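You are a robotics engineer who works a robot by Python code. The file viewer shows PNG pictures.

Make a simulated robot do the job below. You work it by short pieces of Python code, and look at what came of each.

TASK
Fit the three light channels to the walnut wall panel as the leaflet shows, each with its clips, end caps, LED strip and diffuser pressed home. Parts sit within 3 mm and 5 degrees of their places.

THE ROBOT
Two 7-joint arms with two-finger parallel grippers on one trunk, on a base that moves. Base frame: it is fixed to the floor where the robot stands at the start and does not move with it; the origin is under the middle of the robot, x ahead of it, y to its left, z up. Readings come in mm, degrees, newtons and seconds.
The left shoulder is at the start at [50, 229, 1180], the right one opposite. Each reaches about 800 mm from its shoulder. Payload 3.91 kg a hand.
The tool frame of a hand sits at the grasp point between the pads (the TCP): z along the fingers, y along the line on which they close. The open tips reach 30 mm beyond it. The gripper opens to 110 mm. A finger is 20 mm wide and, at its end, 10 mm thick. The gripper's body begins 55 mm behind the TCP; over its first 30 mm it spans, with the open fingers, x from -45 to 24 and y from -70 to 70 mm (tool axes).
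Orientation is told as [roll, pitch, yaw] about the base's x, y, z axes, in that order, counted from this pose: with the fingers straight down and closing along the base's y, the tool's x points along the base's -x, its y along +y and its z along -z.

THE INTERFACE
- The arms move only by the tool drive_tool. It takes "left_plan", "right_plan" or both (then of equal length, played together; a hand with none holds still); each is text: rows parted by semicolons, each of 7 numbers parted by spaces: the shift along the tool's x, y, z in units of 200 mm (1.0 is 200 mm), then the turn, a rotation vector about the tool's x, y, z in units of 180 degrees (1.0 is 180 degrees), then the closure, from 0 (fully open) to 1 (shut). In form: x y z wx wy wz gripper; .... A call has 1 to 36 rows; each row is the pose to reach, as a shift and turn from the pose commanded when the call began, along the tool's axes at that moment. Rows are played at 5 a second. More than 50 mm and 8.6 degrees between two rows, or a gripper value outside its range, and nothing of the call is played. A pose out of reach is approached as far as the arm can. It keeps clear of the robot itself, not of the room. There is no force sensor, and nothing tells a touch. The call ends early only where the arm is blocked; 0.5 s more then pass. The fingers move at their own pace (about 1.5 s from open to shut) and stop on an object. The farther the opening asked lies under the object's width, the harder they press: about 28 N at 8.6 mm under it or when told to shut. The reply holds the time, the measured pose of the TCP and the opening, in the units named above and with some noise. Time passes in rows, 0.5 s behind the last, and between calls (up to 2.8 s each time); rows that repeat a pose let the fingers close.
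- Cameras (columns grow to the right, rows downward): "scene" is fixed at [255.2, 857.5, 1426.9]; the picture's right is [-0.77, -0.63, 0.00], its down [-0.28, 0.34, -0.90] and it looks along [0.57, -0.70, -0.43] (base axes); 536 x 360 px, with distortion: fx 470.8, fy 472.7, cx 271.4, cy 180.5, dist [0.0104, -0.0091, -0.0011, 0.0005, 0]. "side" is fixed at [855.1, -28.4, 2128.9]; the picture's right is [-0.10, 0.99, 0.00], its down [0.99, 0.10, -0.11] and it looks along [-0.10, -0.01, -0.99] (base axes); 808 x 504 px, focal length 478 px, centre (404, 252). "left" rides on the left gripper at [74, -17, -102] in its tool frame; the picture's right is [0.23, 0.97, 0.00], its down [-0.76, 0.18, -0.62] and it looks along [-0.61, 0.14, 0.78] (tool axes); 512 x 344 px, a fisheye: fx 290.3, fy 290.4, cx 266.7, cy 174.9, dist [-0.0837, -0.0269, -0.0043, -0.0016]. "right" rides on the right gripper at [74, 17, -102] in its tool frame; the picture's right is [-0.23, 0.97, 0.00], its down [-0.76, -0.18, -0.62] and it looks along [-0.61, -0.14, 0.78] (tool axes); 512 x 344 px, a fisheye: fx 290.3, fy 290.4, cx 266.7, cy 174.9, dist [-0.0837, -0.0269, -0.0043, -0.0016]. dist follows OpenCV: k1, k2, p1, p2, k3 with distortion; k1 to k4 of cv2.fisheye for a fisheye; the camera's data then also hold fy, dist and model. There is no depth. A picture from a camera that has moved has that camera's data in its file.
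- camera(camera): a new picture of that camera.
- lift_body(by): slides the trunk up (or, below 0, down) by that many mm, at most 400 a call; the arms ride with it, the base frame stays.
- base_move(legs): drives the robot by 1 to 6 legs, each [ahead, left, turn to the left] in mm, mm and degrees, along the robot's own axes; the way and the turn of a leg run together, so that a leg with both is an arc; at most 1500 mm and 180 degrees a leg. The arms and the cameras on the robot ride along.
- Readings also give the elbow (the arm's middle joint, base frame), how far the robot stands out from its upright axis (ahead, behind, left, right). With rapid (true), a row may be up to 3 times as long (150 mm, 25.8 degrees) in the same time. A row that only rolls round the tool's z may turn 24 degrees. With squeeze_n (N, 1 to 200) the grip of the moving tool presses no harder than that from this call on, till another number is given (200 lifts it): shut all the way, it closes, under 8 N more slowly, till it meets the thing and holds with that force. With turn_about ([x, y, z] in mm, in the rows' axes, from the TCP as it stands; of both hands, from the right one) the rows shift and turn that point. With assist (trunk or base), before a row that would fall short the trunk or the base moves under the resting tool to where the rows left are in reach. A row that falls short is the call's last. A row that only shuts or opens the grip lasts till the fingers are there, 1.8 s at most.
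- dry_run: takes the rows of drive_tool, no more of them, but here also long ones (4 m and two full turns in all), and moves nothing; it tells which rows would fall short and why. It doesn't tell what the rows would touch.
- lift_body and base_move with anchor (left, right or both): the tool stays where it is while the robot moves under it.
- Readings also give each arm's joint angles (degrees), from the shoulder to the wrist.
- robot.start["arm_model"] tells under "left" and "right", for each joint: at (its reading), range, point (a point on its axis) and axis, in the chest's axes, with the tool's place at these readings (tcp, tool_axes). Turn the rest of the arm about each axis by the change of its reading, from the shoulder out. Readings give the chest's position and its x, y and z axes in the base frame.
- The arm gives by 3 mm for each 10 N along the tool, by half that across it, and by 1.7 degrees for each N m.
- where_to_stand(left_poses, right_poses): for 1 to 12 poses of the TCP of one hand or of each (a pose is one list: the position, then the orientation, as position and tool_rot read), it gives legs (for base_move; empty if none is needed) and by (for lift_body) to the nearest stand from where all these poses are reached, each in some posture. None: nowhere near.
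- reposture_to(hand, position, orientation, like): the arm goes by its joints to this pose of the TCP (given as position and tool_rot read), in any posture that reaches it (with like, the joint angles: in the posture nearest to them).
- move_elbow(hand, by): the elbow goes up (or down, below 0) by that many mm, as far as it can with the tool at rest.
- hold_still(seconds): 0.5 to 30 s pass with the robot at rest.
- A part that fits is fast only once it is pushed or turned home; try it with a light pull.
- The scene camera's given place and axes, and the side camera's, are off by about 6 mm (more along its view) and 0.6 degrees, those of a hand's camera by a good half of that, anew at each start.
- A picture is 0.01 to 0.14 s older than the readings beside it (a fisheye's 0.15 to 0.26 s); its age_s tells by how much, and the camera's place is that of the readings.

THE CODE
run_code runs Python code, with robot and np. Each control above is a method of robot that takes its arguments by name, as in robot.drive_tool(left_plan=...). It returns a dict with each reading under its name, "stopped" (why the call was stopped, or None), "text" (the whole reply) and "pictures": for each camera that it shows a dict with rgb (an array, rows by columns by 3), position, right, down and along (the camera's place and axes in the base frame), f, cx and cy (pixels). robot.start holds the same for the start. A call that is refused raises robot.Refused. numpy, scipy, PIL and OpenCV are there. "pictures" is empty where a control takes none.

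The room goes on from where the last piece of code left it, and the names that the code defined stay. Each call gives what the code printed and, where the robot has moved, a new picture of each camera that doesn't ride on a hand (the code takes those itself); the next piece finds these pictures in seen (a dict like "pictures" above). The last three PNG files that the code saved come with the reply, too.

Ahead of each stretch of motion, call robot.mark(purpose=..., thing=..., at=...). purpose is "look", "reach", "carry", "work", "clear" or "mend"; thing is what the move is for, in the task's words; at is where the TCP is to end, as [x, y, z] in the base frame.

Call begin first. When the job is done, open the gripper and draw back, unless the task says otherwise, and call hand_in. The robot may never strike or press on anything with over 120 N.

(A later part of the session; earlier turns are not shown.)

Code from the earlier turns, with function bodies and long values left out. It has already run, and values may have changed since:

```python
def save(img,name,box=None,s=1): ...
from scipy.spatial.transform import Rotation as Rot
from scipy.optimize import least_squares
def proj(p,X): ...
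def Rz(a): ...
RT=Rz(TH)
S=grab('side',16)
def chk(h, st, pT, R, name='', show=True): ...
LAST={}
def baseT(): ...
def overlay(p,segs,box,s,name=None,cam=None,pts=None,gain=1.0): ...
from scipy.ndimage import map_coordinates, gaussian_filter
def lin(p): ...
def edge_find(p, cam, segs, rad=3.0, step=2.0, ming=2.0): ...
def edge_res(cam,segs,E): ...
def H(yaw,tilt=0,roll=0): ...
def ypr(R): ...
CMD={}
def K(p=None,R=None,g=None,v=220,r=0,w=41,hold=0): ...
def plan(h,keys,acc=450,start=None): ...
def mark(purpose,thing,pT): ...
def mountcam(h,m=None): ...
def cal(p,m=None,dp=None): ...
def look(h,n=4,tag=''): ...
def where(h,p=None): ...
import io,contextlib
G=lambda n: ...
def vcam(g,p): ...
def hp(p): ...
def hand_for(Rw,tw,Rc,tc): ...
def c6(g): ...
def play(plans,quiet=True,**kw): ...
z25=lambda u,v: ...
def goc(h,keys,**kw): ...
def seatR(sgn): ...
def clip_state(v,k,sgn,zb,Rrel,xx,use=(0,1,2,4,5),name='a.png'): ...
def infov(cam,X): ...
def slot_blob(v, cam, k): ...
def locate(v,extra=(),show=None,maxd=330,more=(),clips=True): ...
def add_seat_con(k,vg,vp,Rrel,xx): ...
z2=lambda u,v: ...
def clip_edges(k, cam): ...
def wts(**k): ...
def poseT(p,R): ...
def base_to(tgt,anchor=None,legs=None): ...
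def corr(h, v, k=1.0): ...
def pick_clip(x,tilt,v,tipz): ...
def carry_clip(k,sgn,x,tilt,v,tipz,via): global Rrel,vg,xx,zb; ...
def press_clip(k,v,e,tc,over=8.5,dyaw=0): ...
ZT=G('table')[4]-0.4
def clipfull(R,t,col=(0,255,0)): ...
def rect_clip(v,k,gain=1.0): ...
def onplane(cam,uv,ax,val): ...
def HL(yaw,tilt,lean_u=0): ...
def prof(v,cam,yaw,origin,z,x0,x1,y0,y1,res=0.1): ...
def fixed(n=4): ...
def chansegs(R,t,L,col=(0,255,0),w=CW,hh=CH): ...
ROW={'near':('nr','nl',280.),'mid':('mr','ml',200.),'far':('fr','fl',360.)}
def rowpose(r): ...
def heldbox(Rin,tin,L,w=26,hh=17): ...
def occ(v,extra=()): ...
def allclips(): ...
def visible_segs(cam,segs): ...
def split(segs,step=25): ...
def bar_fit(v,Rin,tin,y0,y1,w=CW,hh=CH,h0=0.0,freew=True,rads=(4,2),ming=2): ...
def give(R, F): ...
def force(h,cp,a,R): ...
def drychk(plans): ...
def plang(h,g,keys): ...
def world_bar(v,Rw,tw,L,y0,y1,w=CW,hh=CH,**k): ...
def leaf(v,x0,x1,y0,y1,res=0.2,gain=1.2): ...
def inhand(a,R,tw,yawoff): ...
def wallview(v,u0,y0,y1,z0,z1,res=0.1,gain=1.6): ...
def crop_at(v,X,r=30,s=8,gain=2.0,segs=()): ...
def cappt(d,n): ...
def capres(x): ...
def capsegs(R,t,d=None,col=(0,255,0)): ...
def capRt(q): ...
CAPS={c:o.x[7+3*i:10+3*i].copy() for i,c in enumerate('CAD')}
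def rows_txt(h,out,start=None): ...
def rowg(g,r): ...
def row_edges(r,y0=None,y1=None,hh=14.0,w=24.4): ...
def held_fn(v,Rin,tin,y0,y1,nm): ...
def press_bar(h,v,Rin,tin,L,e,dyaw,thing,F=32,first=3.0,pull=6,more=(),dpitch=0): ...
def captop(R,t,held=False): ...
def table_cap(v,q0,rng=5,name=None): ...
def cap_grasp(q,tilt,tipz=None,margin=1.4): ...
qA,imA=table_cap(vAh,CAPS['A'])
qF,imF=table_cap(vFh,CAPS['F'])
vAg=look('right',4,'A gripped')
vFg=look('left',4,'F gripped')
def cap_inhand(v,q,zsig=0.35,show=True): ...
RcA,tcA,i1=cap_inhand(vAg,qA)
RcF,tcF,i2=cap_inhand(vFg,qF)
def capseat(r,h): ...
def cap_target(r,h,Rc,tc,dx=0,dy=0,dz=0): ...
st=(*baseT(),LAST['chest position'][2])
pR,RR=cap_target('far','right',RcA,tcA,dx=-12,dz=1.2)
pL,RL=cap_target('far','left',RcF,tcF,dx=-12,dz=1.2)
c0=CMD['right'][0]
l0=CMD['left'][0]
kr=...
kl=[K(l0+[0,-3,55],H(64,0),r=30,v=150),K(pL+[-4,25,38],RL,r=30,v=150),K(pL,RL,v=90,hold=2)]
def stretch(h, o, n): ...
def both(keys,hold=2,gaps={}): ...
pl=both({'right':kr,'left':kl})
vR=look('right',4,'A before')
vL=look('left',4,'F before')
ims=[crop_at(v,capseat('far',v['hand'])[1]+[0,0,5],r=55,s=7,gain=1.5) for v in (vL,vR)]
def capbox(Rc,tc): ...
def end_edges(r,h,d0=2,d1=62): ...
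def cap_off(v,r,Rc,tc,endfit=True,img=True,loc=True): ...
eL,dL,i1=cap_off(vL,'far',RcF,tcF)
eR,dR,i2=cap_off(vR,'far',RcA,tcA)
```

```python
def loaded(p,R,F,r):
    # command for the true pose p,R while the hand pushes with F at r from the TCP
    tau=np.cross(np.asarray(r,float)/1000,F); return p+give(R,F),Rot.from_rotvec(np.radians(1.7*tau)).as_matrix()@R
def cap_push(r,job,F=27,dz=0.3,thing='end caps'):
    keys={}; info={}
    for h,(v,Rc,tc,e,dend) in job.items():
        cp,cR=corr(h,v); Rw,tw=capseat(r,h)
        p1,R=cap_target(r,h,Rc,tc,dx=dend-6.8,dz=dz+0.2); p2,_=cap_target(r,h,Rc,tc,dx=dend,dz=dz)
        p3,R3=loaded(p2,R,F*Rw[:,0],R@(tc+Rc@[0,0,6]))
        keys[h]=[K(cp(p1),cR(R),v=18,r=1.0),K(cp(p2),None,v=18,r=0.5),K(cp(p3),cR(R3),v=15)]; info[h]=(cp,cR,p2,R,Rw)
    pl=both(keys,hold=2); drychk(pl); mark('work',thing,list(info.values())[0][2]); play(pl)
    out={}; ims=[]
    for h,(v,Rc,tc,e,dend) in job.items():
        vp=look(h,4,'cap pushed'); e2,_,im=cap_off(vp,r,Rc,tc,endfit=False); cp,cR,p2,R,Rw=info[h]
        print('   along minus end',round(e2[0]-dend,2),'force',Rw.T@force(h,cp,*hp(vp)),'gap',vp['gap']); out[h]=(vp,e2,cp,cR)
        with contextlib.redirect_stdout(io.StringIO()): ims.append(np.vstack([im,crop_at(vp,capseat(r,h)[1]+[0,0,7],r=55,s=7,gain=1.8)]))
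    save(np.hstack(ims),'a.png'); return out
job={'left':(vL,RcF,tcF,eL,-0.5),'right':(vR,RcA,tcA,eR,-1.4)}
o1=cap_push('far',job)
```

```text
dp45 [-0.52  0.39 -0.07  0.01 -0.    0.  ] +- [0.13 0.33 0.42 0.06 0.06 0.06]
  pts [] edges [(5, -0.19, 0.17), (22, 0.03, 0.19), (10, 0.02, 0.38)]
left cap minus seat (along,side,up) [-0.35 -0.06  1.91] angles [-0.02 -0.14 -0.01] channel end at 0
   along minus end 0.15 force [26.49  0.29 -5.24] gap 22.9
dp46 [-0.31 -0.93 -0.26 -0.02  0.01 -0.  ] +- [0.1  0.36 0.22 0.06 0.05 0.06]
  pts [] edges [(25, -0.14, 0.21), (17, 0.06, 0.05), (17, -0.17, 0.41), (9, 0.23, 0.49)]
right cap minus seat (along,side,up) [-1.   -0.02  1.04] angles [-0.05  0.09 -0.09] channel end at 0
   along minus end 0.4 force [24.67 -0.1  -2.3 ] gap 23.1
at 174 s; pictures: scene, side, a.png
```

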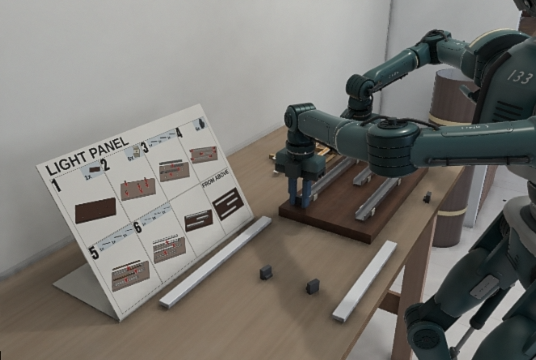

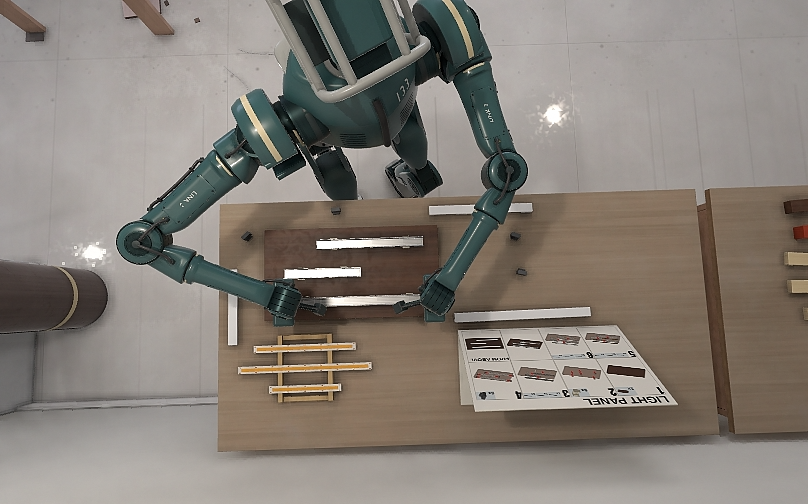

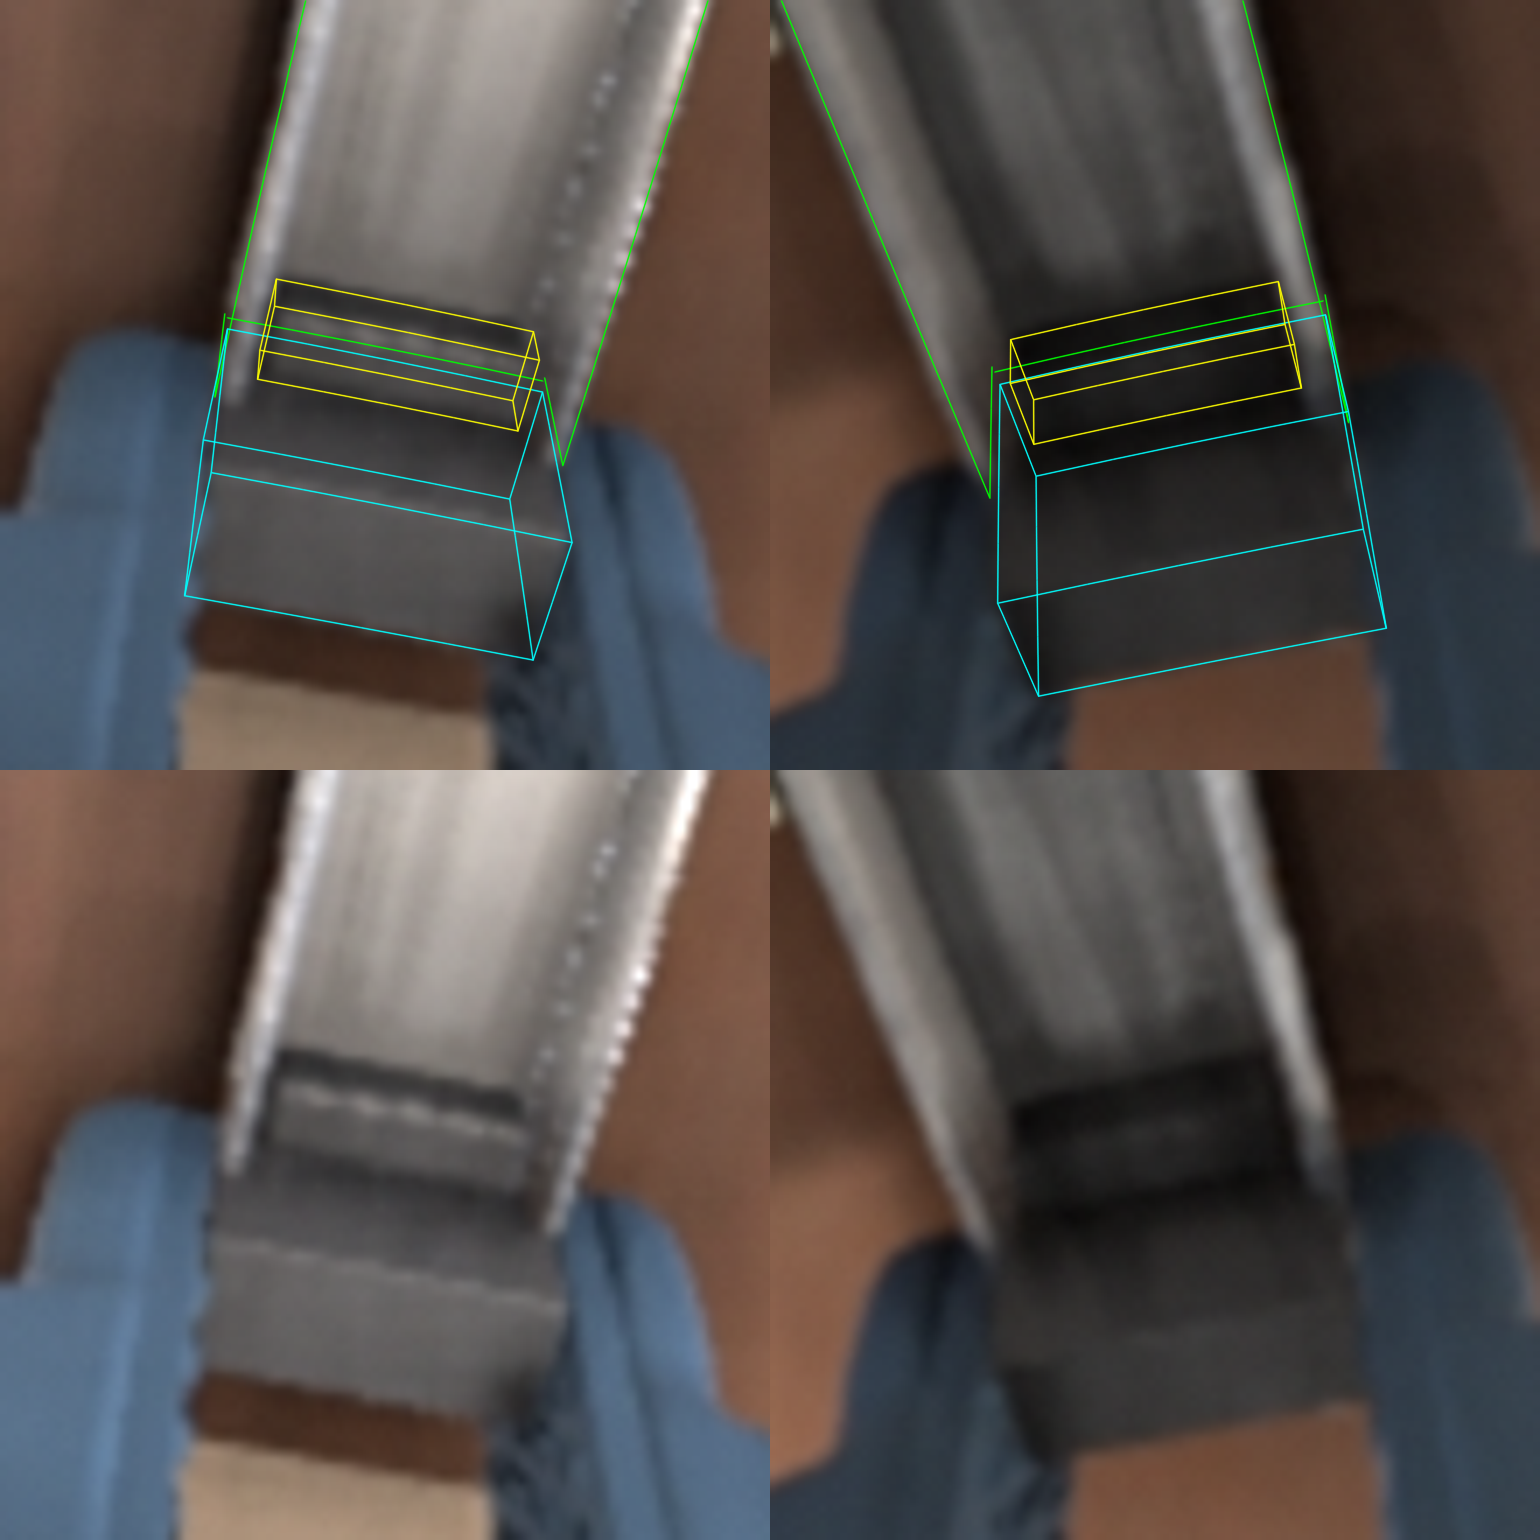

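```python
def shift2(v0,v1,X,r=14,mask=None):
    # shift (px) of the patch round X from view v0 to v1
    cam=vcam(G,v0) if 'dpn' in v0 else cal(v0); c=proj(cam,X)[0]; yy,xx=np.mgrid[-r:r+1,-r:r+1]
    a=gaussian_filter(np.log(lin(v0).mean(2)+8),0.7); b=gaussian_filter(np.log(lin(v1).mean(2)+8),0.7)
    A=map_coordinates(a,[yy+c[1],xx+c[0]],order=1,mode='nearest'); A=A-A.mean()
    def f(d):
        B=map_coordinates(b,[yy+c[1]+d[1],xx+c[0]+d[0]],order=3,mode='nearest'); B=B-B.mean(); return np.r_[(B-A).ravel(),d*0.01]
    return least_squares(f,[0.05,0.05],loss='soft_l1',f_scale=0.05).x
from scipy.ndimage import gaussian_filter,map_coordinates
def cap_pull(r,job,o,F=6):
    keys={}
    for h,(v,Rc,tc,e,dend) in job.items():
        vp,e2,cp,cR=o[h]; a,R=hp(vp); Rw,tw=capseat(r,h); _,Rn=cap_target(r,h,Rc,tc)
        p=a+R@tc-Rn@tc-0.15*Rw[:,0]; p3,R3=loaded(p,Rn,-F*Rw[:,0],Rn@(tc+Rc@[0,0,6])); keys[h]=[K(cp(p3),cR(R3),v=20)]
    pl=both(keys,hold=2); play(pl); ims=[]; out={}
    for h,(v,Rc,tc,e,dend) in job.items():
        vp,e2,cp,cR=o[h]; vq=look(h,4,'cap pulled'); Rw,tw=capseat(r,h); P=lambda *p:tw+Rw@np.array(p,float); cam=vcam(G,vp)
        e3,_,_=cap_off(vq,r,Rc,tc,endfit=False,img=False); out[h]=vq
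        d=(proj(cam,P(1,0,14))-proj(cam,P(0,0,14)))[0]
        sc=shift2(vp,vq,P(-4,0,22),12); sw=[shift2(vp,vq,P(dend+1.5,s*11.3,14),6) for s in (1,-1)]; sk=[shift2(vp,vq,P(36,s*14.5,12),9) for s in (1,-1)]
        mm=lambda s:round(float(s@d/(d@d)),2)
        print('   seen to move along (mm): cap',mm(sc),'wall ends',[mm(s) for s in sw],'clip',[mm(s) for s in sk],'| hand',(e3-e2).round(2),'force',Rw.T@force(h,cp,*hp(vq)))
        with contextlib.redirect_stdout(io.StringIO()): 
            c=np.round(proj(cam,tw+[0,0,7])[0]).astype(int); box=(c[0]-50,c[1]-50,c[0]+50,c[1]+50); ims.append(np.vstack([overlay(x,[],box,7,gain=2.2) for x in (vp,vq)]))
    save(np.hstack(ims),'a.png'); return out
q1=cap_pull('far',job,o1)
```

```text
dp47 [-0.44  0.37  0.36  0.    0.04 -0.  ] +- [0.13 0.3  0.37 0.06 0.06 0.06]
  pts [] edges [(4, -0.5, 0.22), (5, -0.72, 0.78), (22, 0.04, 0.13), (10, 0.2, 0.46)]
left cap minus seat (along,side,up) [-0.31 -0.12  2.45] angles [ 0.06 -0.1  -0.02] channel end at 0
   seen to move along (mm): cap -0.03 wall ends [0.01, -0.03] clip [-0.0, -0.0] | hand [ 0.04 -0.06  0.53] force [-6.89  0.6  -1.72]
dp48 [-0.5  -0.94 -0.23 -0.02  0.03 -0.01] +- [0.1  0.36 0.22 0.06 0.05 0.06]
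  pts [] edges [(25, -0.21, 0.18), (17, -0.03, 0.03), (16, -0.19, 0.38), (9, 0.4, 0.53)]
right cap minus seat (along,side,up) [-1.02 -0.11  1.19] angles [-0.19  0.02  0.18] channel end at 0
   seen to move along (mm): cap 0.0 wall ends [-0.0, -0.01] clip [-0.03, -0.07] | hand [-0.02 -0.09  0.15] force [-6.81 -0.05 -0.4 ]
at 175 s; pictures: scene, side, a.png
```

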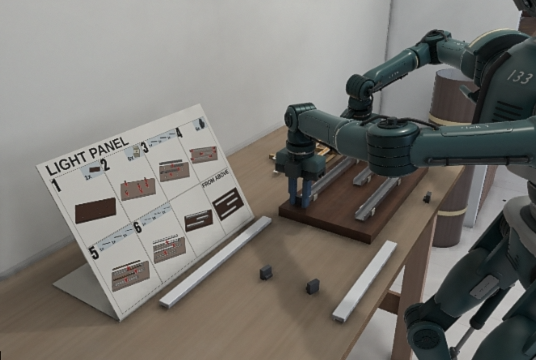

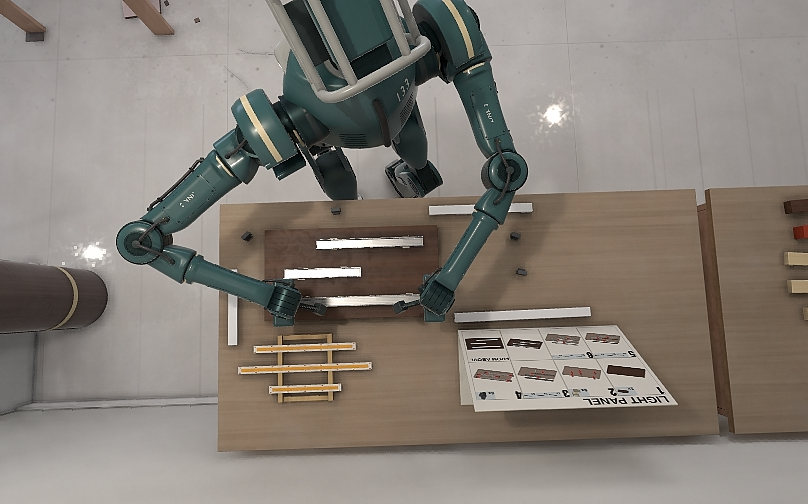

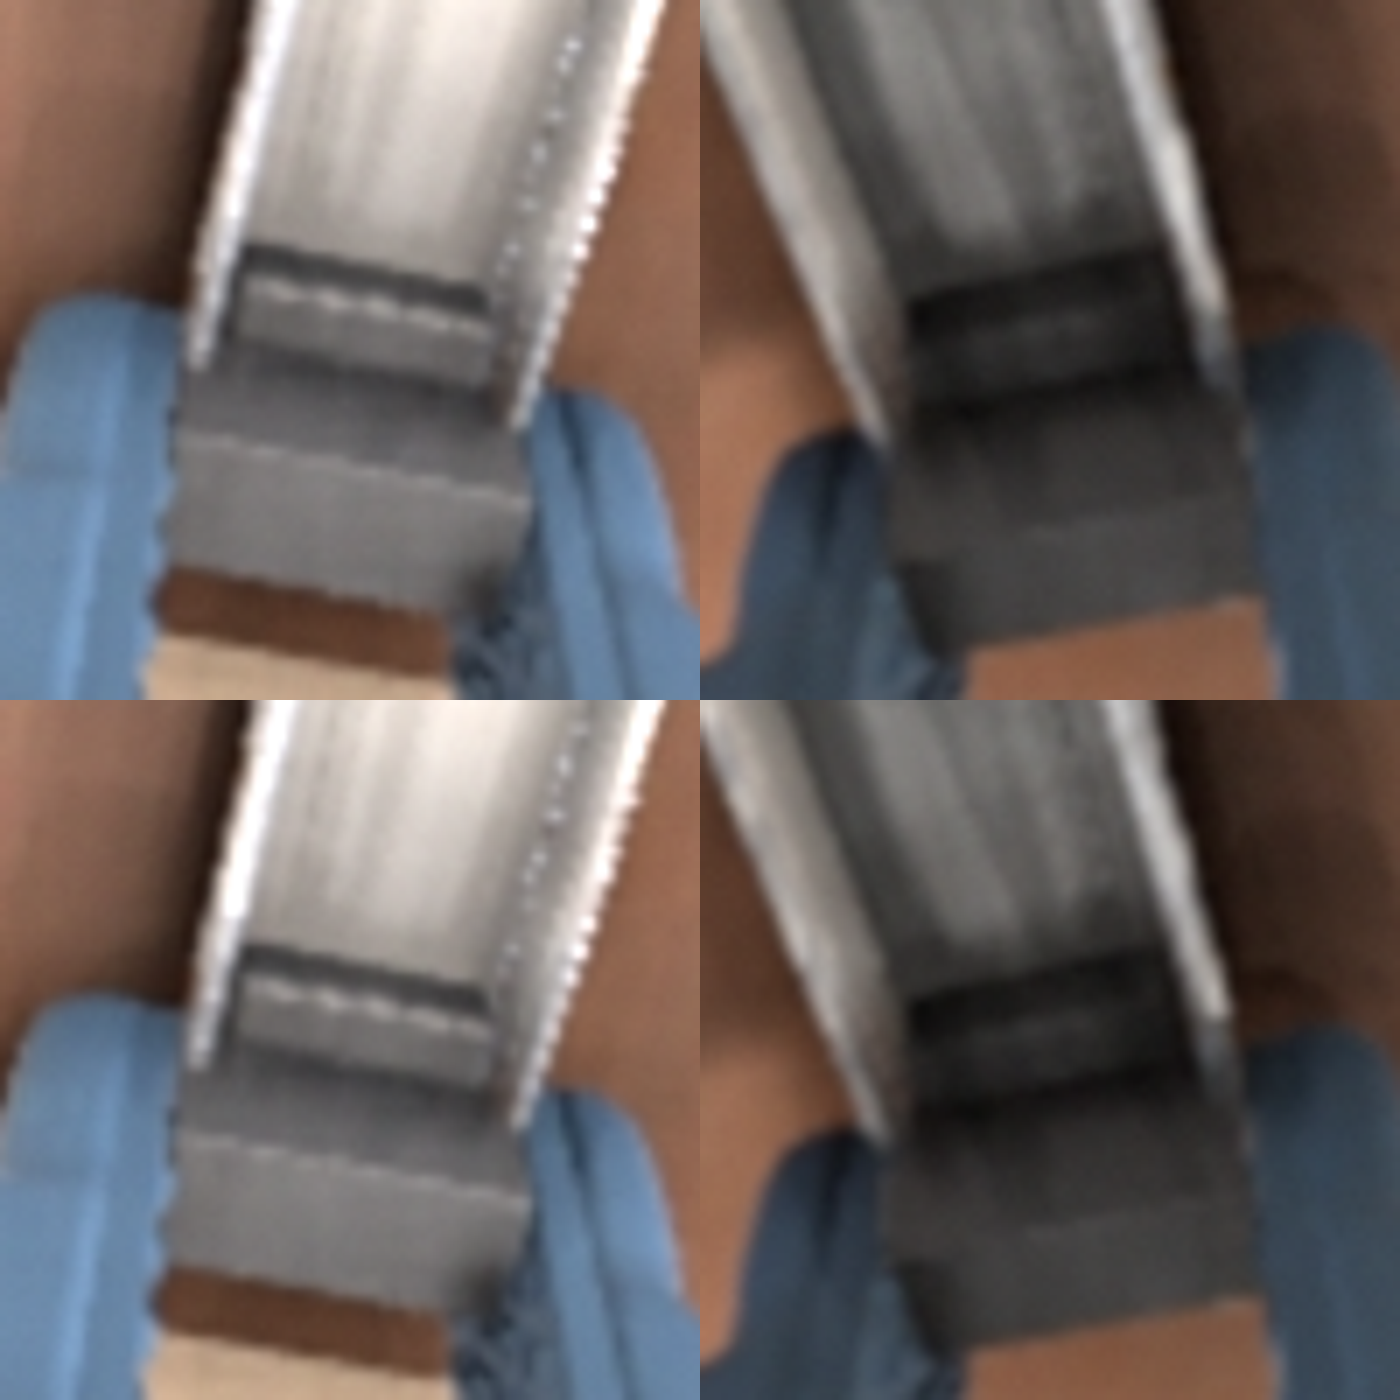

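```python
print(CAPS, baseT(), LAST['chest position'])
def capin(tilt):
    p,R=cap_grasp([0,0,0],tilt); return R.T,R.T@(np.array([0,0,ZT])-p)
def needs(tm=-10,tn=0):
    L=[]
    for nm,h,q,t in (('B','right',(654.5,-551.5,42),tm),('C','right',(592.3,-315.5,6.2),tn),('D','left',(680.2,160.6,-20.5),tm),('E','left',(772,171,165),tn)):
        p,R=cap_grasp(q,t); L.append((nm,h,p,R))
    for r,t in (('mid',tm),('near',tn)):
        for h in ('right','left'):
            p,R=cap_target(r,h,*capin(t)); L.append((r+h[0],h,p,R))
    return L
for st in ((350.8,-238.4,28,1184),(350.8,-238.4,28,1290),(330,-190,0,1184),(340,-200,5,1240),(385,-190,12,1290)):
    print(st)
    for nm,h,p,R in needs(): chk(h,st,p,RT@R,'  '+nm)
```

```text
{'C': array([ 592.3 , -315.52,    6.18]), 'A': array([1074.79, -258.67,  -97.46]), 'D': array([680.16, 160.57, -20.46]), 'B': array([ 654.5, -551.5,   42. ]), 'E': array([774.5, 170.5, 165. ]), 'F': array([ 751.5,  247.5, -105. ])} [ 350.75 -238.38   28.  ] [378.9, -189.2, 1185.1]
(350.8, -238.4, 28, 1184)
  B d=232 psi -180 175 34 q@ 65 [ -58.   12.   60.  143. -120.   94.  -34.] elbowT [ 323. -608. 1017.]
  C d=169 NONE
  D d=411 psi 30 125 20 q@ 90 [  74.   51.  -90.  103. -104.   70.    5.] elbowT [ 358.  284. 1126.]
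  E d=539 psi -25 45 8 q@ 45 [  56.   15.  -45.   64. -135.  101.  168.] elbowT [ 486.  168. 1028.]
  midr d=280 psi -180 165 32 q@ 90 [ 109.  113. -124.  133. -100.   76.  -40.] elbowT [ 554. -720. 1139.]
  midl d=515 psi 40 120 17 q@ 90 [ 82. -14. -97.  73. -90.  74. -33.] elbowT [ 590.   43. 1141.]
  nearr d=202 NONE
  nearl d=411 psi 55 155 21 q@ 90 [ 82.  14. -97. 103. -99.  83. -29.] elbowT [ 528.  179. 1141.]
(350.8, -238.4, 28, 1290)
  B d=299 psi -180 155 38 q@ 75 [ -60.   14.   41.  129. -133.   74.  -36.] elbowT [ 323. -611. 1126.]
  C d=252 psi 45 105 13 q@ 90 [  59.   50. -123.  139. -148.   74.  126.] elbowT [ 765. -534. 1171.]
  D d=452 psi 20 130 23 q@ 90 [  61.   46.  -89.   92. -112.   61.    2.] elbowT [ 367.  266. 1177.]
  E d=570 psi -30 135 11 q@ 60 [  56.   14.  -62.   50. -126.   82.  167.] elbowT [ 488.  162. 1129.]
  midr d=328 psi -180 175 31 q@ 90 [ -49.   63.   21.  123. -115.   67.  -43.] elbowT [ 556. -706. 1190.]
  midl d=543 psi 35 100 14 q@ 90 [  72.  -17. -106.   62.  -95.   65.  -38.] elbowT [ 581.   21. 1193.]
  nearr d=263 psi 30 115 18 q@ 90 [   6.   73.  -49.  136. -134.   76.   -1.] elbowT [ 660. -664. 1187.]
  nearl d=444 psi 25 140 24 q@ 90 [  73.   12. -105.   94. -109.   74.  -31.] elbowT [ 525.  163. 1193.]
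(330, -190, 0, 1184)
  B d=311 psi -145 165 32 q@ 90 [ -39.   77.   20.  126. -107.   71.  -11.] elbowT [ 356. -723. 1124.]
  C d=251 psi 55 130 16 q@ 90 [  77.   42. -106.  139. -115.   82.   94.] elbowT [ 616. -611. 1123.]
  D d=311 psi -140 160 28 q@ 90 [ -11.   80.   -8.  126. -113.   72.   18.] elbowT [ 389.  344. 1124.]
  E d=438 psi -140 140 16 q@ 90 [  67.   64.  -80.   96. -101.   80. -163.] elbowT [ 523.  309. 1127.]
  midr d=394 psi 50 140 19 q@ 90 [ 73.  64. -84. 107. -93.  76. -48.] elbowT [ 526. -690. 1140.]
  midl d=457 psi 30 150 25 q@ 90 [ 82.  12. -96.  91. -96.  73. -12.] elbowT [ 684.   86. 1141.]
  nearr d=316 psi 60 125 14 q@ 90 [  78.   53.  -93.  125. -104.   83.  -16.] elbowT [ 576. -656. 1140.]
  nearl d=336 psi 60 135 16 q@ 90 [  81.   39.  -96.  121. -103.   83.   -8.] elbowT [ 630.  219. 1140.]
(340, -200, 5, 1240)
  B d=312 psi -130 175 34 q@ 90 [ -49.   67.   22.  126. -118.   67.  -12.] elbowT [ 360. -717. 1150.]
  C d=262 psi 40 120 17 q@ 90 [  70.   43. -113.  137. -128.   78.  100.] elbowT [ 649. -599. 1149.]
  D d=345 psi -130 160 28 q@ 90 [  17.   74.  -43.  119. -119.   67.   16.] elbowT [ 387.  330. 1151.]
  E d=466 psi -135 130 17 q@ 90 [  63.   55.  -82.   88. -105.   75. -166.] elbowT [ 520.  290. 1154.]
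  midr d=382 psi -135 150 22 q@ 90 [  52.   69.  -72.  110. -101.   71.  -46.] elbowT [ 538. -697. 1167.]
  midl d=476 psi 15 145 27 q@ 90 [  77.    7. -100.   85.  -99.   68.  -16.] elbowT [ 669.   77. 1168.]
  nearr d=309 psi 50 120 15 q@ 90 [  67.   57.  -94.  127. -114.   79.  -12.] elbowT [ 599. -659. 1166.]
  nearl d=361 psi 50 135 18 q@ 90 [  75.   34. -101.  115. -110.   79.  -11.] elbowT [ 614.  210. 1167.]
(385, -190, 12, 1290)
  B d=315 psi -180 175 34 q@ 85 [ -60.   39.   31.  125. -127.   67.  -29.] elbowT [ 336. -644. 1157.]
  C d=254 psi 45 105 13 q@ 90 [  62.   45. -126.  138. -147.   74.  115.] elbowT [ 719. -565. 1171.]
  D d=356 psi 20 120 21 q@ 90 [  28.   68.  -63.  116. -127.   62.   17.] elbowT [ 398.  333. 1175.]
  E d=469 psi -30 130 14 q@ 90 [  60.   47.  -86.   87. -110.   71. -164.] elbowT [ 532.  295. 1178.]
  midr d=348 psi 30 165 26 q@ 90 [ -11.   73.  -17.  118. -112.   67.  -47.] elbowT [ 542. -691. 1190.]
  midl d=486 psi 15 135 25 q@ 90 [  73.   -3. -106.   82. -103.   63.  -14.] elbowT [ 680.   73. 1192.]
  nearr d=276 psi 30 115 18 q@ 90 [  40.   68.  -82.  134. -131.   76.   -8.] elbowT [ 626. -659. 1188.]
  nearl d=373 psi 30 135 22 q@ 90 [  71.   24. -108.  112. -116.   74.   -8.] elbowT [ 632.  208. 1192.]
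at 175 s; pictures: none, as the robot has not moved
```

```python
C1=(330,-160,0)
for nm,h,p,R in needs(): chk(h,(*C1,1184),p,RT@R,'  '+nm)
print([l for l in LAST['text'].split('\n') if 'stands out' in l] if 'text' in LAST else LAST.keys())
def before_base(p,R,tgt):
    b=baseT(); Q=Rz(np.radians(b[2]-tgt[2])); return Q@(p-[tgt[0],tgt[1],0])+[b[0],b[1],0],Q@R
gB,RB=cap_grasp(CAPS['B'],-10); gD,RD=cap_grasp(CAPS['D'],-10)
pb,Rb=before_base(gB-58*RB[:,2],RB,C1); print(pb,ypr(Rb))
hD=gD-50*RD[:,2]
c0=CMD['right'][0]; l0=CMD['left'][0]
def release2(keys,thing,nxt,at,g=34,purpose='reach',hold=0):
    pl=both(keys,hold=hold,gaps={h:g for h in keys}); drychk(pl); print({h:len(o) for h,o in pl.items()})
    mark('clear',thing,CMD[list(keys)[0]][0]); play({h:[(CMD[h][0],CMD[h][1],g)] for h in keys})
    mark(purpose,nxt,at); return play(pl)
kr=[K(c0+[0,-2,38],None,g=42,r=14,v=120),K(pb+[0,0,0],Rb,g=44,v=120)]
kl=[K(l0+[0,3,45],None,g=42,r=20,v=160),K(hD+[25,-25,12],H(145,-8),g=44,r=25,v=200),K(hD,RD,g=44,v=160)]
print([ (o[0].round(0),ypr(o[1]).round(0)) for o in plang('right',34,kr)])
```

```text
B d=328 psi -150 170 38 q@ 90 [ -47.   75.   30.  123. -105.   71.  -18.] elbowT [ 342. -691. 1124.]
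  C d=241 psi 55 125 15 q@ 90 [  75.   50. -104.  141. -116.   82.   88.] elbowT [ 586. -613. 1123.]
  D d=298 psi -135 155 25 q@ 90 [  12.   80.  -33.  129. -115.   72.   25.] elbowT [ 411.  372. 1124.]
  E d=430 psi -135 145 17 q@ 90 [  69.   61.  -83.   98. -102.   80. -158.] elbowT [ 536.  331. 1127.]
  midr d=401 psi -135 145 21 q@ 90 [ 70.  68. -81. 105. -92.  77. -53.] elbowT [ 510. -668. 1140.]
  midl d=474 psi 25 150 26 q@ 90 [ 82.   7. -96.  86. -95.  73. -11.] elbowT [ 687.   87. 1141.]
  nearr d=313 psi 60 130 15 q@ 90 [  76.   59.  -91.  126. -104.   84.  -22.] elbowT [ 551. -645. 1140.]
  nearl d=347 psi 60 140 17 q@ 90 [  81.   33.  -97.  118. -102.   83.   -4.] elbowT [ 647.  221. 1141.]
['stands out: [567.0, 295.0, 295.0, 597.0]']
[ 811.99 -456.64  941.24] [-110.  -10.    0.]
[(array([ 832., -449.,  923.]), array([-90.,  15.,   0.])), (array([ 832., -450.,  943.]), array([-91.,  15.,   0.])), (array([ 828., -452.,  948.]), array([-95.,  10.,   1.])), (array([ 823., -453.,  946.]), array([-99.,   4.,   1.])), (array([ 818., -455.,  944.]), array([-104.,   -2.,    1.])), (array([ 814., -456.,  942.]), array([-108.,   -8.,    0.])), (array([ 812., -457.,  941.]), array([-110.,  -10.,    0.]))]
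at 175 s; pictures: none, as the robot has not moved
```

```python
C1=(330,-170,0)
pb,Rb=before_base(gB-64*RB[:,2],RB,C1)
kr=[K(c0+[0,-2,38],None,g=42,r=14,v=120),K(pb+[0,0,0],Rb,g=44,v=120)]
release2({'right':kr,'left':kl},'end caps','end caps',hD)
where('left'); where('right')
mark('reach','end caps',gB-64*RB[:,2])
r=base_to(C1,anchor='left'); print(r['text'][-600:])
vBh=look('right',4,'B hover'); vDh=look('left',4,'D hover'); where('right',vBh); where('left',vDh)
qB,i1=table_cap(vBh,CAPS['B'],rng=9); qD,i2=table_cap(vDh,CAPS['D'],rng=9); save(np.hstack([i2,i1]),'a.png')
im=np.hstack([overlay(v,capsegs(*capRt(q)),(0,0,512,344),1.7,cam=cal(v)) for v,q in ((vDh,qD),(vBh,qB))]); save(im,'b.png')
```

```text
{'right': 12, 'left': 12}
left at [656.14 168.32 932.86] [159.35 -10.37  -0.02] | minus cmd [-0.47 -1.04 -0.5 ] [-0.11 -0.36 -0.19] gap 43.0 q [ 79.  54. -88. 108. -99.  75.   5.] elbow [ 345.  290. 1146.] chest z 1180.5 t 178.7
right at [ 805.78 -448.01  946.55] [-109.99   -9.87    0.34] | minus cmd [-1.16  0.78 -0.6 ] [-0.24 -0.27 -0.05] gap 43.3 q [  95.  102. -105.  129.  -95.   74.  -16.] elbow [ 606. -708. 1169.] chest z 1180.5 t 178.7
legs [[-3.6, 72.1, -28.0]] -> baseT [ 329.2 -169.4   -0.2] t 183.3 None
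1, 9.9, 166.8]
left_finger_gap: 43.0
left_joint angles: [73.3, 90.2, -87.2, 133.1, -103.9, 70.9, 24.3]
left_elbow: [351.0, 416.8, 1175.8]
right_position: [699.1, -480.9, 946.4]
right_tool_rot: [0.3, 9.8, -130.8]
right_finger_gap: 43.3
right_joint angles: [95.3, 102.5, -104.8, 128.7, -94.6, 73.7, -15.6]
right_elbow: [420.9, -658.4, 1171.5]
trunk travel left (down, up): [-401.0, 102.0]
robot x, y, heading: [348.7, -124.4, 7.4]
stands out: [405.0, 295.0, 601.0, 597.0]
chest position: [350.4, -124.6, 1180.1]
chest axes: [[0.9919, 0.1267, -0.0002], [-0.1267, 0.9919, 0.0002], [0.0002, -0.0002, 1.0]]
right at [ 629.59 -569.69  945.83] [-138.4    -9.8     0.31] | minus cmd [-0.2  -0.07 -0.15] [-0.01 -0.01  0.  ] gap 43.3 q [  95.  102. -105.  129.  -95.   74.  -16.] elbow [ 330. -708. 1172.] chest z 1180.1 t 183.3
left at [658.19 167.08 932.73] [159.17  -9.9   -0.16] | minus cmd [0.06 0.06 0.07] [-0. -0.  0.] gap 43.0 q [  73.   90.  -87.  133. -104.   71.   24.] elbow [ 403.  367. 1176.] chest z 1180.1 t 183.3
cap [ 651.79 -553.07   42.53] coarse [ 651.5 -553.5   44. ] [-0.28, 0.25, 0.01, -0.01]
cap [683.37 160.72 -20.33] coarse [683.16 161.07 -20.46] [-0.14, 0.19, 0.04, 0.06]
at 183 s; pictures: scene, side, a.png, b.png
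```

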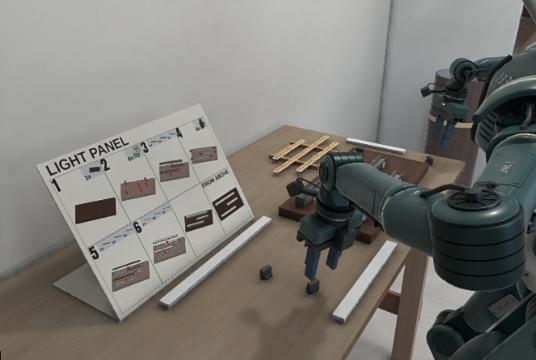

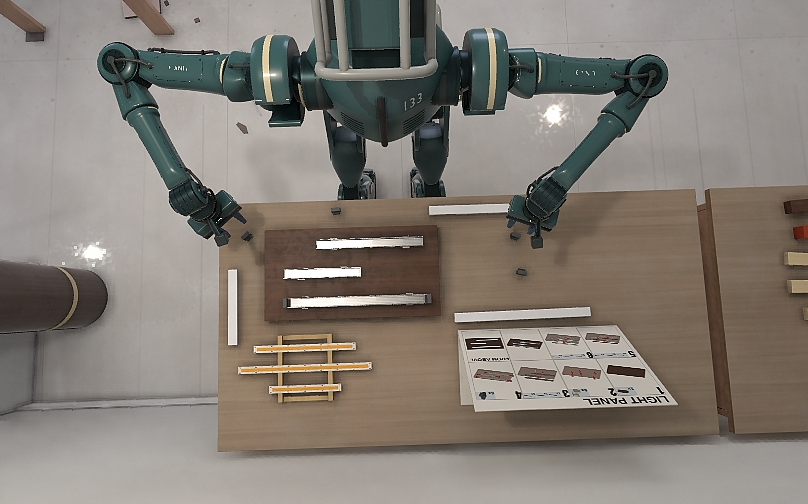

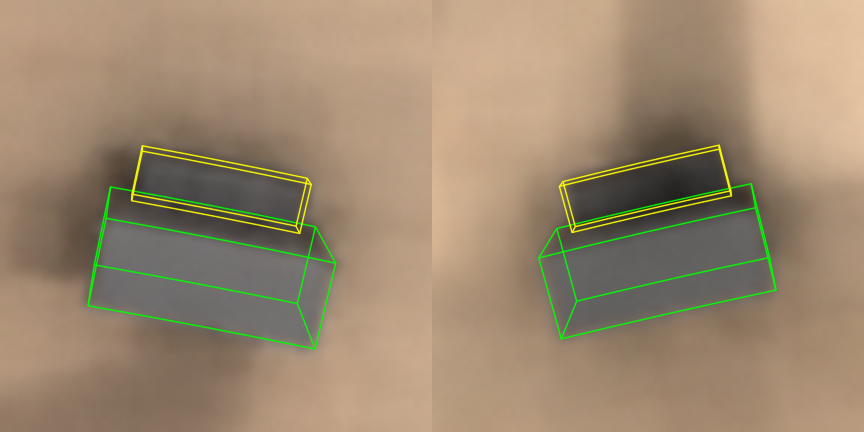

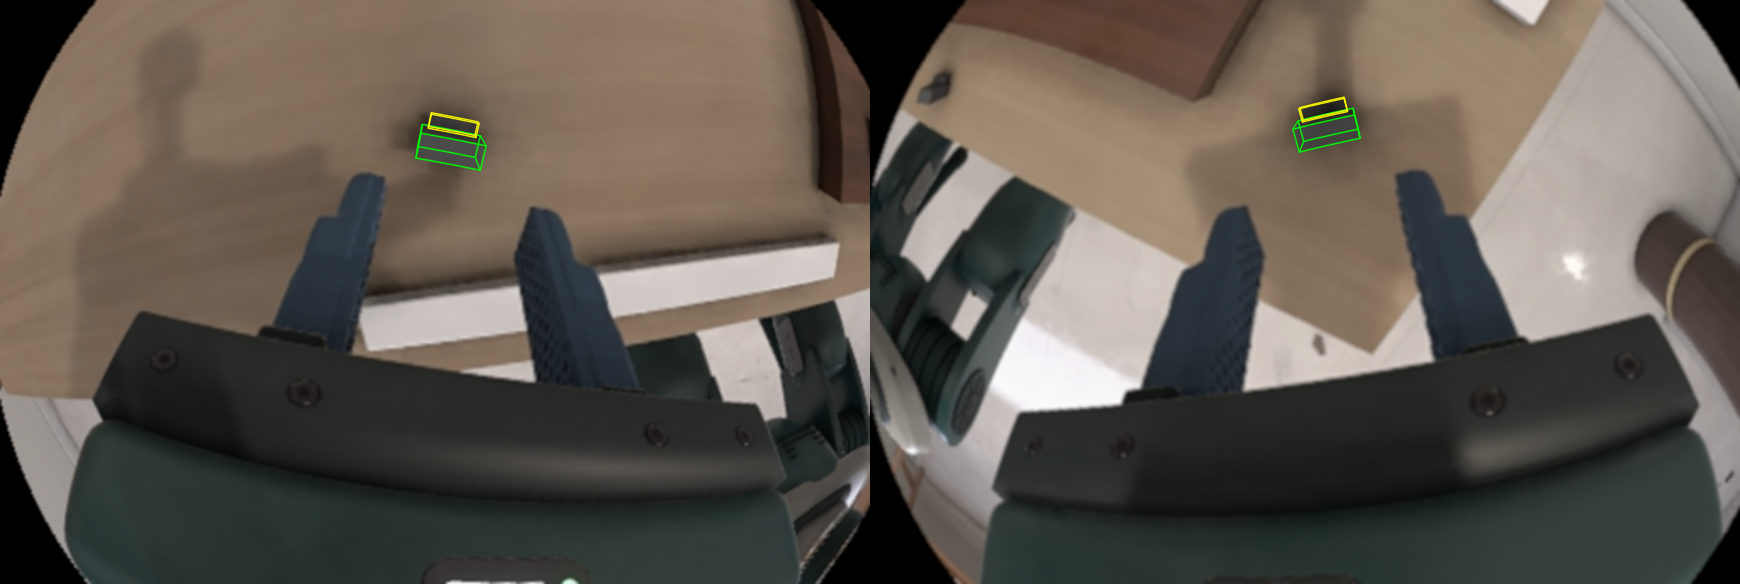

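```python
def cap_pick(job):
    keys={}
    for h,(v,q,t) in job.items():
        g,R=cap_grasp(q,t); cp,cR=corr(h,v); keys[h]=[K(cp(g-24*R[:,2]),cR(R),g=38,v=90,r=8),K(cp(g),None,g=32,v=55)]
    pl=both(keys,hold=0); drychk(pl); mark('reach','end caps',g); play(pl)
    play({h:[(CMD[h][0],CMD[h][1],12.0)]*2 for h in pl}); out={}; ims=[]
    for h,(v,q,t) in job.items():
        vg=look(h,4,'cap gripped'); a,R=where(h,vg); print('   minus plan',a-cap_grasp(q,t)[0]); Rc,tc,im=cap_inhand(vg,q); out[h]=(Rc,tc,vg); ims.append(im)
    save(np.hstack(ims),'a.png'); return out
ih=cap_pick({'left':(vDh,qD,-10),'right':(vBh,qB,-10)})
save(np.hstack([np.clip(S['flt'],0,255).astype(np.uint8)[60:200,160:320],seen['side']['rgb'][60:200,160:320]]),'b.png',s=3)
```

```text
left at [667.54 167.62 884.21] [159.62  -9.82  -0.11] | minus cmd [-0.33  1.24  0.15] [ 0.16  0.13 -0.03] gap 23.2 q [  68.   86.  -91.  128. -111.   64.   26.] elbow [ 423.  365. 1166.] chest z 1180.1 t 185.5
   minus plan [-0.4   1.18  0.09]
left cap in hand: dx,dz,dp [-1.2   0.12  0.06] res [-0.27, 0.29] t (cap axes, from TCP) [ 16.08  -0.   -33.63]
right at [ 639.74 -565.18  883.78] [-137.51  -10.07   -0.02] | minus cmd [-0.12 -1.05 -0.48] [ 0.06 -0.04 -0.03] gap 22.7 q [  88.   96. -112.  124. -101.   61.  -14.] elbow [ 361. -710. 1175.] chest z 1180.1 t 185.5
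   minus plan [ 0.08 -0.99 -0.34]
right cap in hand: dx,dz,dp [-0.3   0.06  0.03] res [-0.31, 0.11] t (cap axes, from TCP) [ 16.79   0.   -33.28]
at 186 s; pictures: scene, side, a.png, b.png
```

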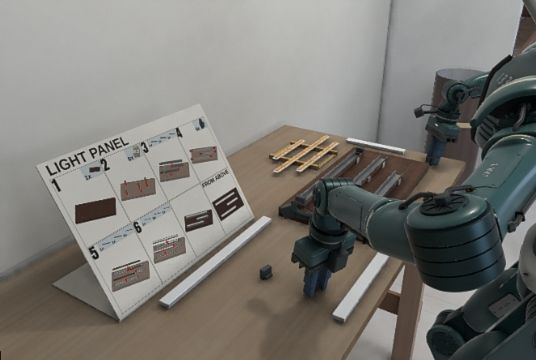

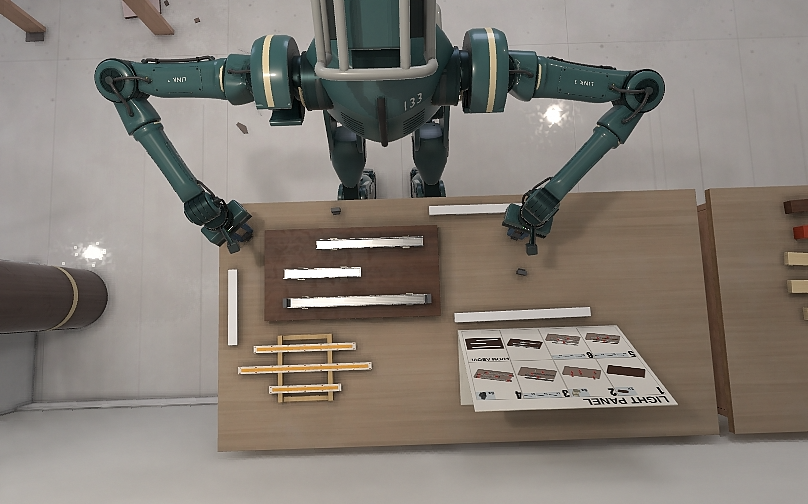

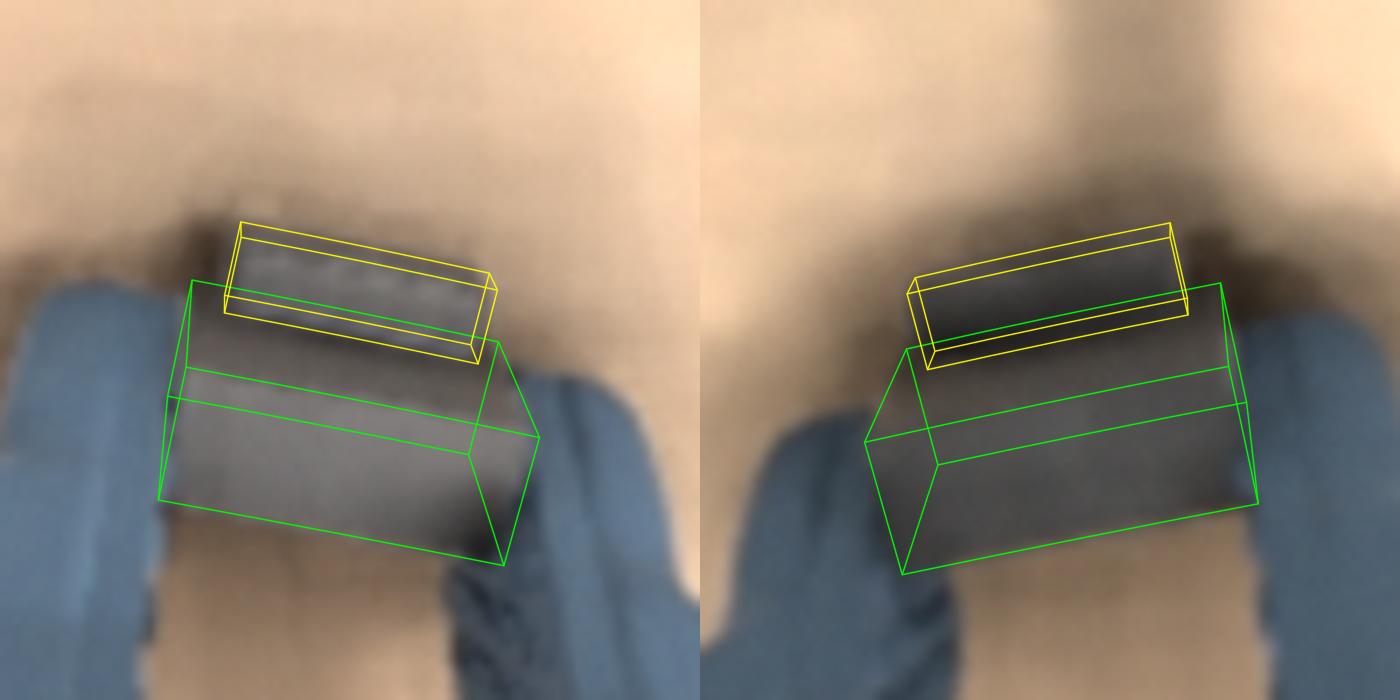

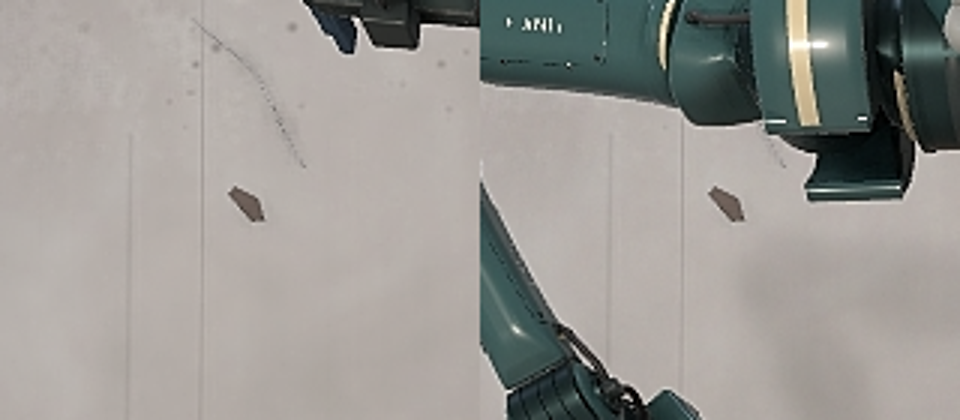

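```python
def cap_measure(r,ih):
    job={}; ims=[]
    for h in ('left','right'):
        Rc,tc=ih[h][:2]; v=look(h,4,'cap before'); where(h,v); e,d,im=cap_off(v,r,Rc,tc); job[h]=(v,Rc,tc,e,d); ims.append(im)
    save(np.hstack(ims),'a.png'); return job
pR,RR=cap_target('mid','right',*ih['right'][:2],dx=-12,dz=1.5); pL,RL=cap_target('mid','left',*ih['left'][:2],dx=-12,dz=1.5)
c0=CMD['right'][0]; l0=CMD['left'][0]
kr=[K(c0+[2,-2,52],H(-134,-10),r=25,v=160),K(pR+[-8,-12,28],H(-94,-10),r=20,v=160),K(pR,RR,v=90)]
kl=[K(l0+[2,-3,66],H(154,-10),r=30,v=220),K(pL+[-3,22,36],RL,r=28,v=240),K(pL,RL,v=110)]
pl=both({'right':kr,'left':kl}); print({h:len(o) for h,o in pl.items()}); drychk(pl)
mark('carry','end caps',pR); play(pl)
job=cap_measure('mid',ih)
```

```text
{'right': 15, 'left': 15}
left at [ 758.64 -223.49  913.06] [ 89.39 -10.     0.14] | minus cmd [-0.45 -0.19 -1.13] [-0.12  0.24 -0.06] gap 23.2 q [  77.   12.  -90.   90. -100.   78.  -12.] elbow [ 684.   99. 1117.] chest z 1184.0 t 188.6
dp49 [-0.66  0.01 -0.13 -0.   -0.03 -0.01] +- [0.12 0.6  0.2  0.06 0.05 0.06]
  pts [] edges [(14, 0.11, 0.22), (20, 0.02, 0.08), (12, 0.25, 0.5), (14, -0.17, 0.13)]
left cap minus seat (along,side,up) [-11.74  -1.24   0.27] angles [-0.21 -0.12 -0.06] channel end at 1.19
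right at [ 756.8  -479.86  913.56] [-90.5  -10.26  -0.02] | minus cmd [ 0.38  0.29 -0.28] [ 0.16 -0.01  0.09] gap 22.7 q [  90.   67. -105.  105.  -86.   69.  -54.] elbow [ 517. -678. 1183.] chest z 1184.0 t 188.6
dp50 [ 0.43 -0.26  0.41 -0.    0.1  -0.09] +- [0.13 0.19 0.23 0.06 0.05 0.05]
  pts [] edges [(9, -0.85, 0.13), (14, -0.46, 0.14), (25, -0.0, 0.41), (12, -0.43, 0.27), (14, 0.61, 0.25)]
right cap minus seat (along,side,up) [-11.87  -0.75   1.68] angles [ 0.1  -0.16  0.01] channel end at -0.4
at 189 s; pictures: scene, side, a.png
```

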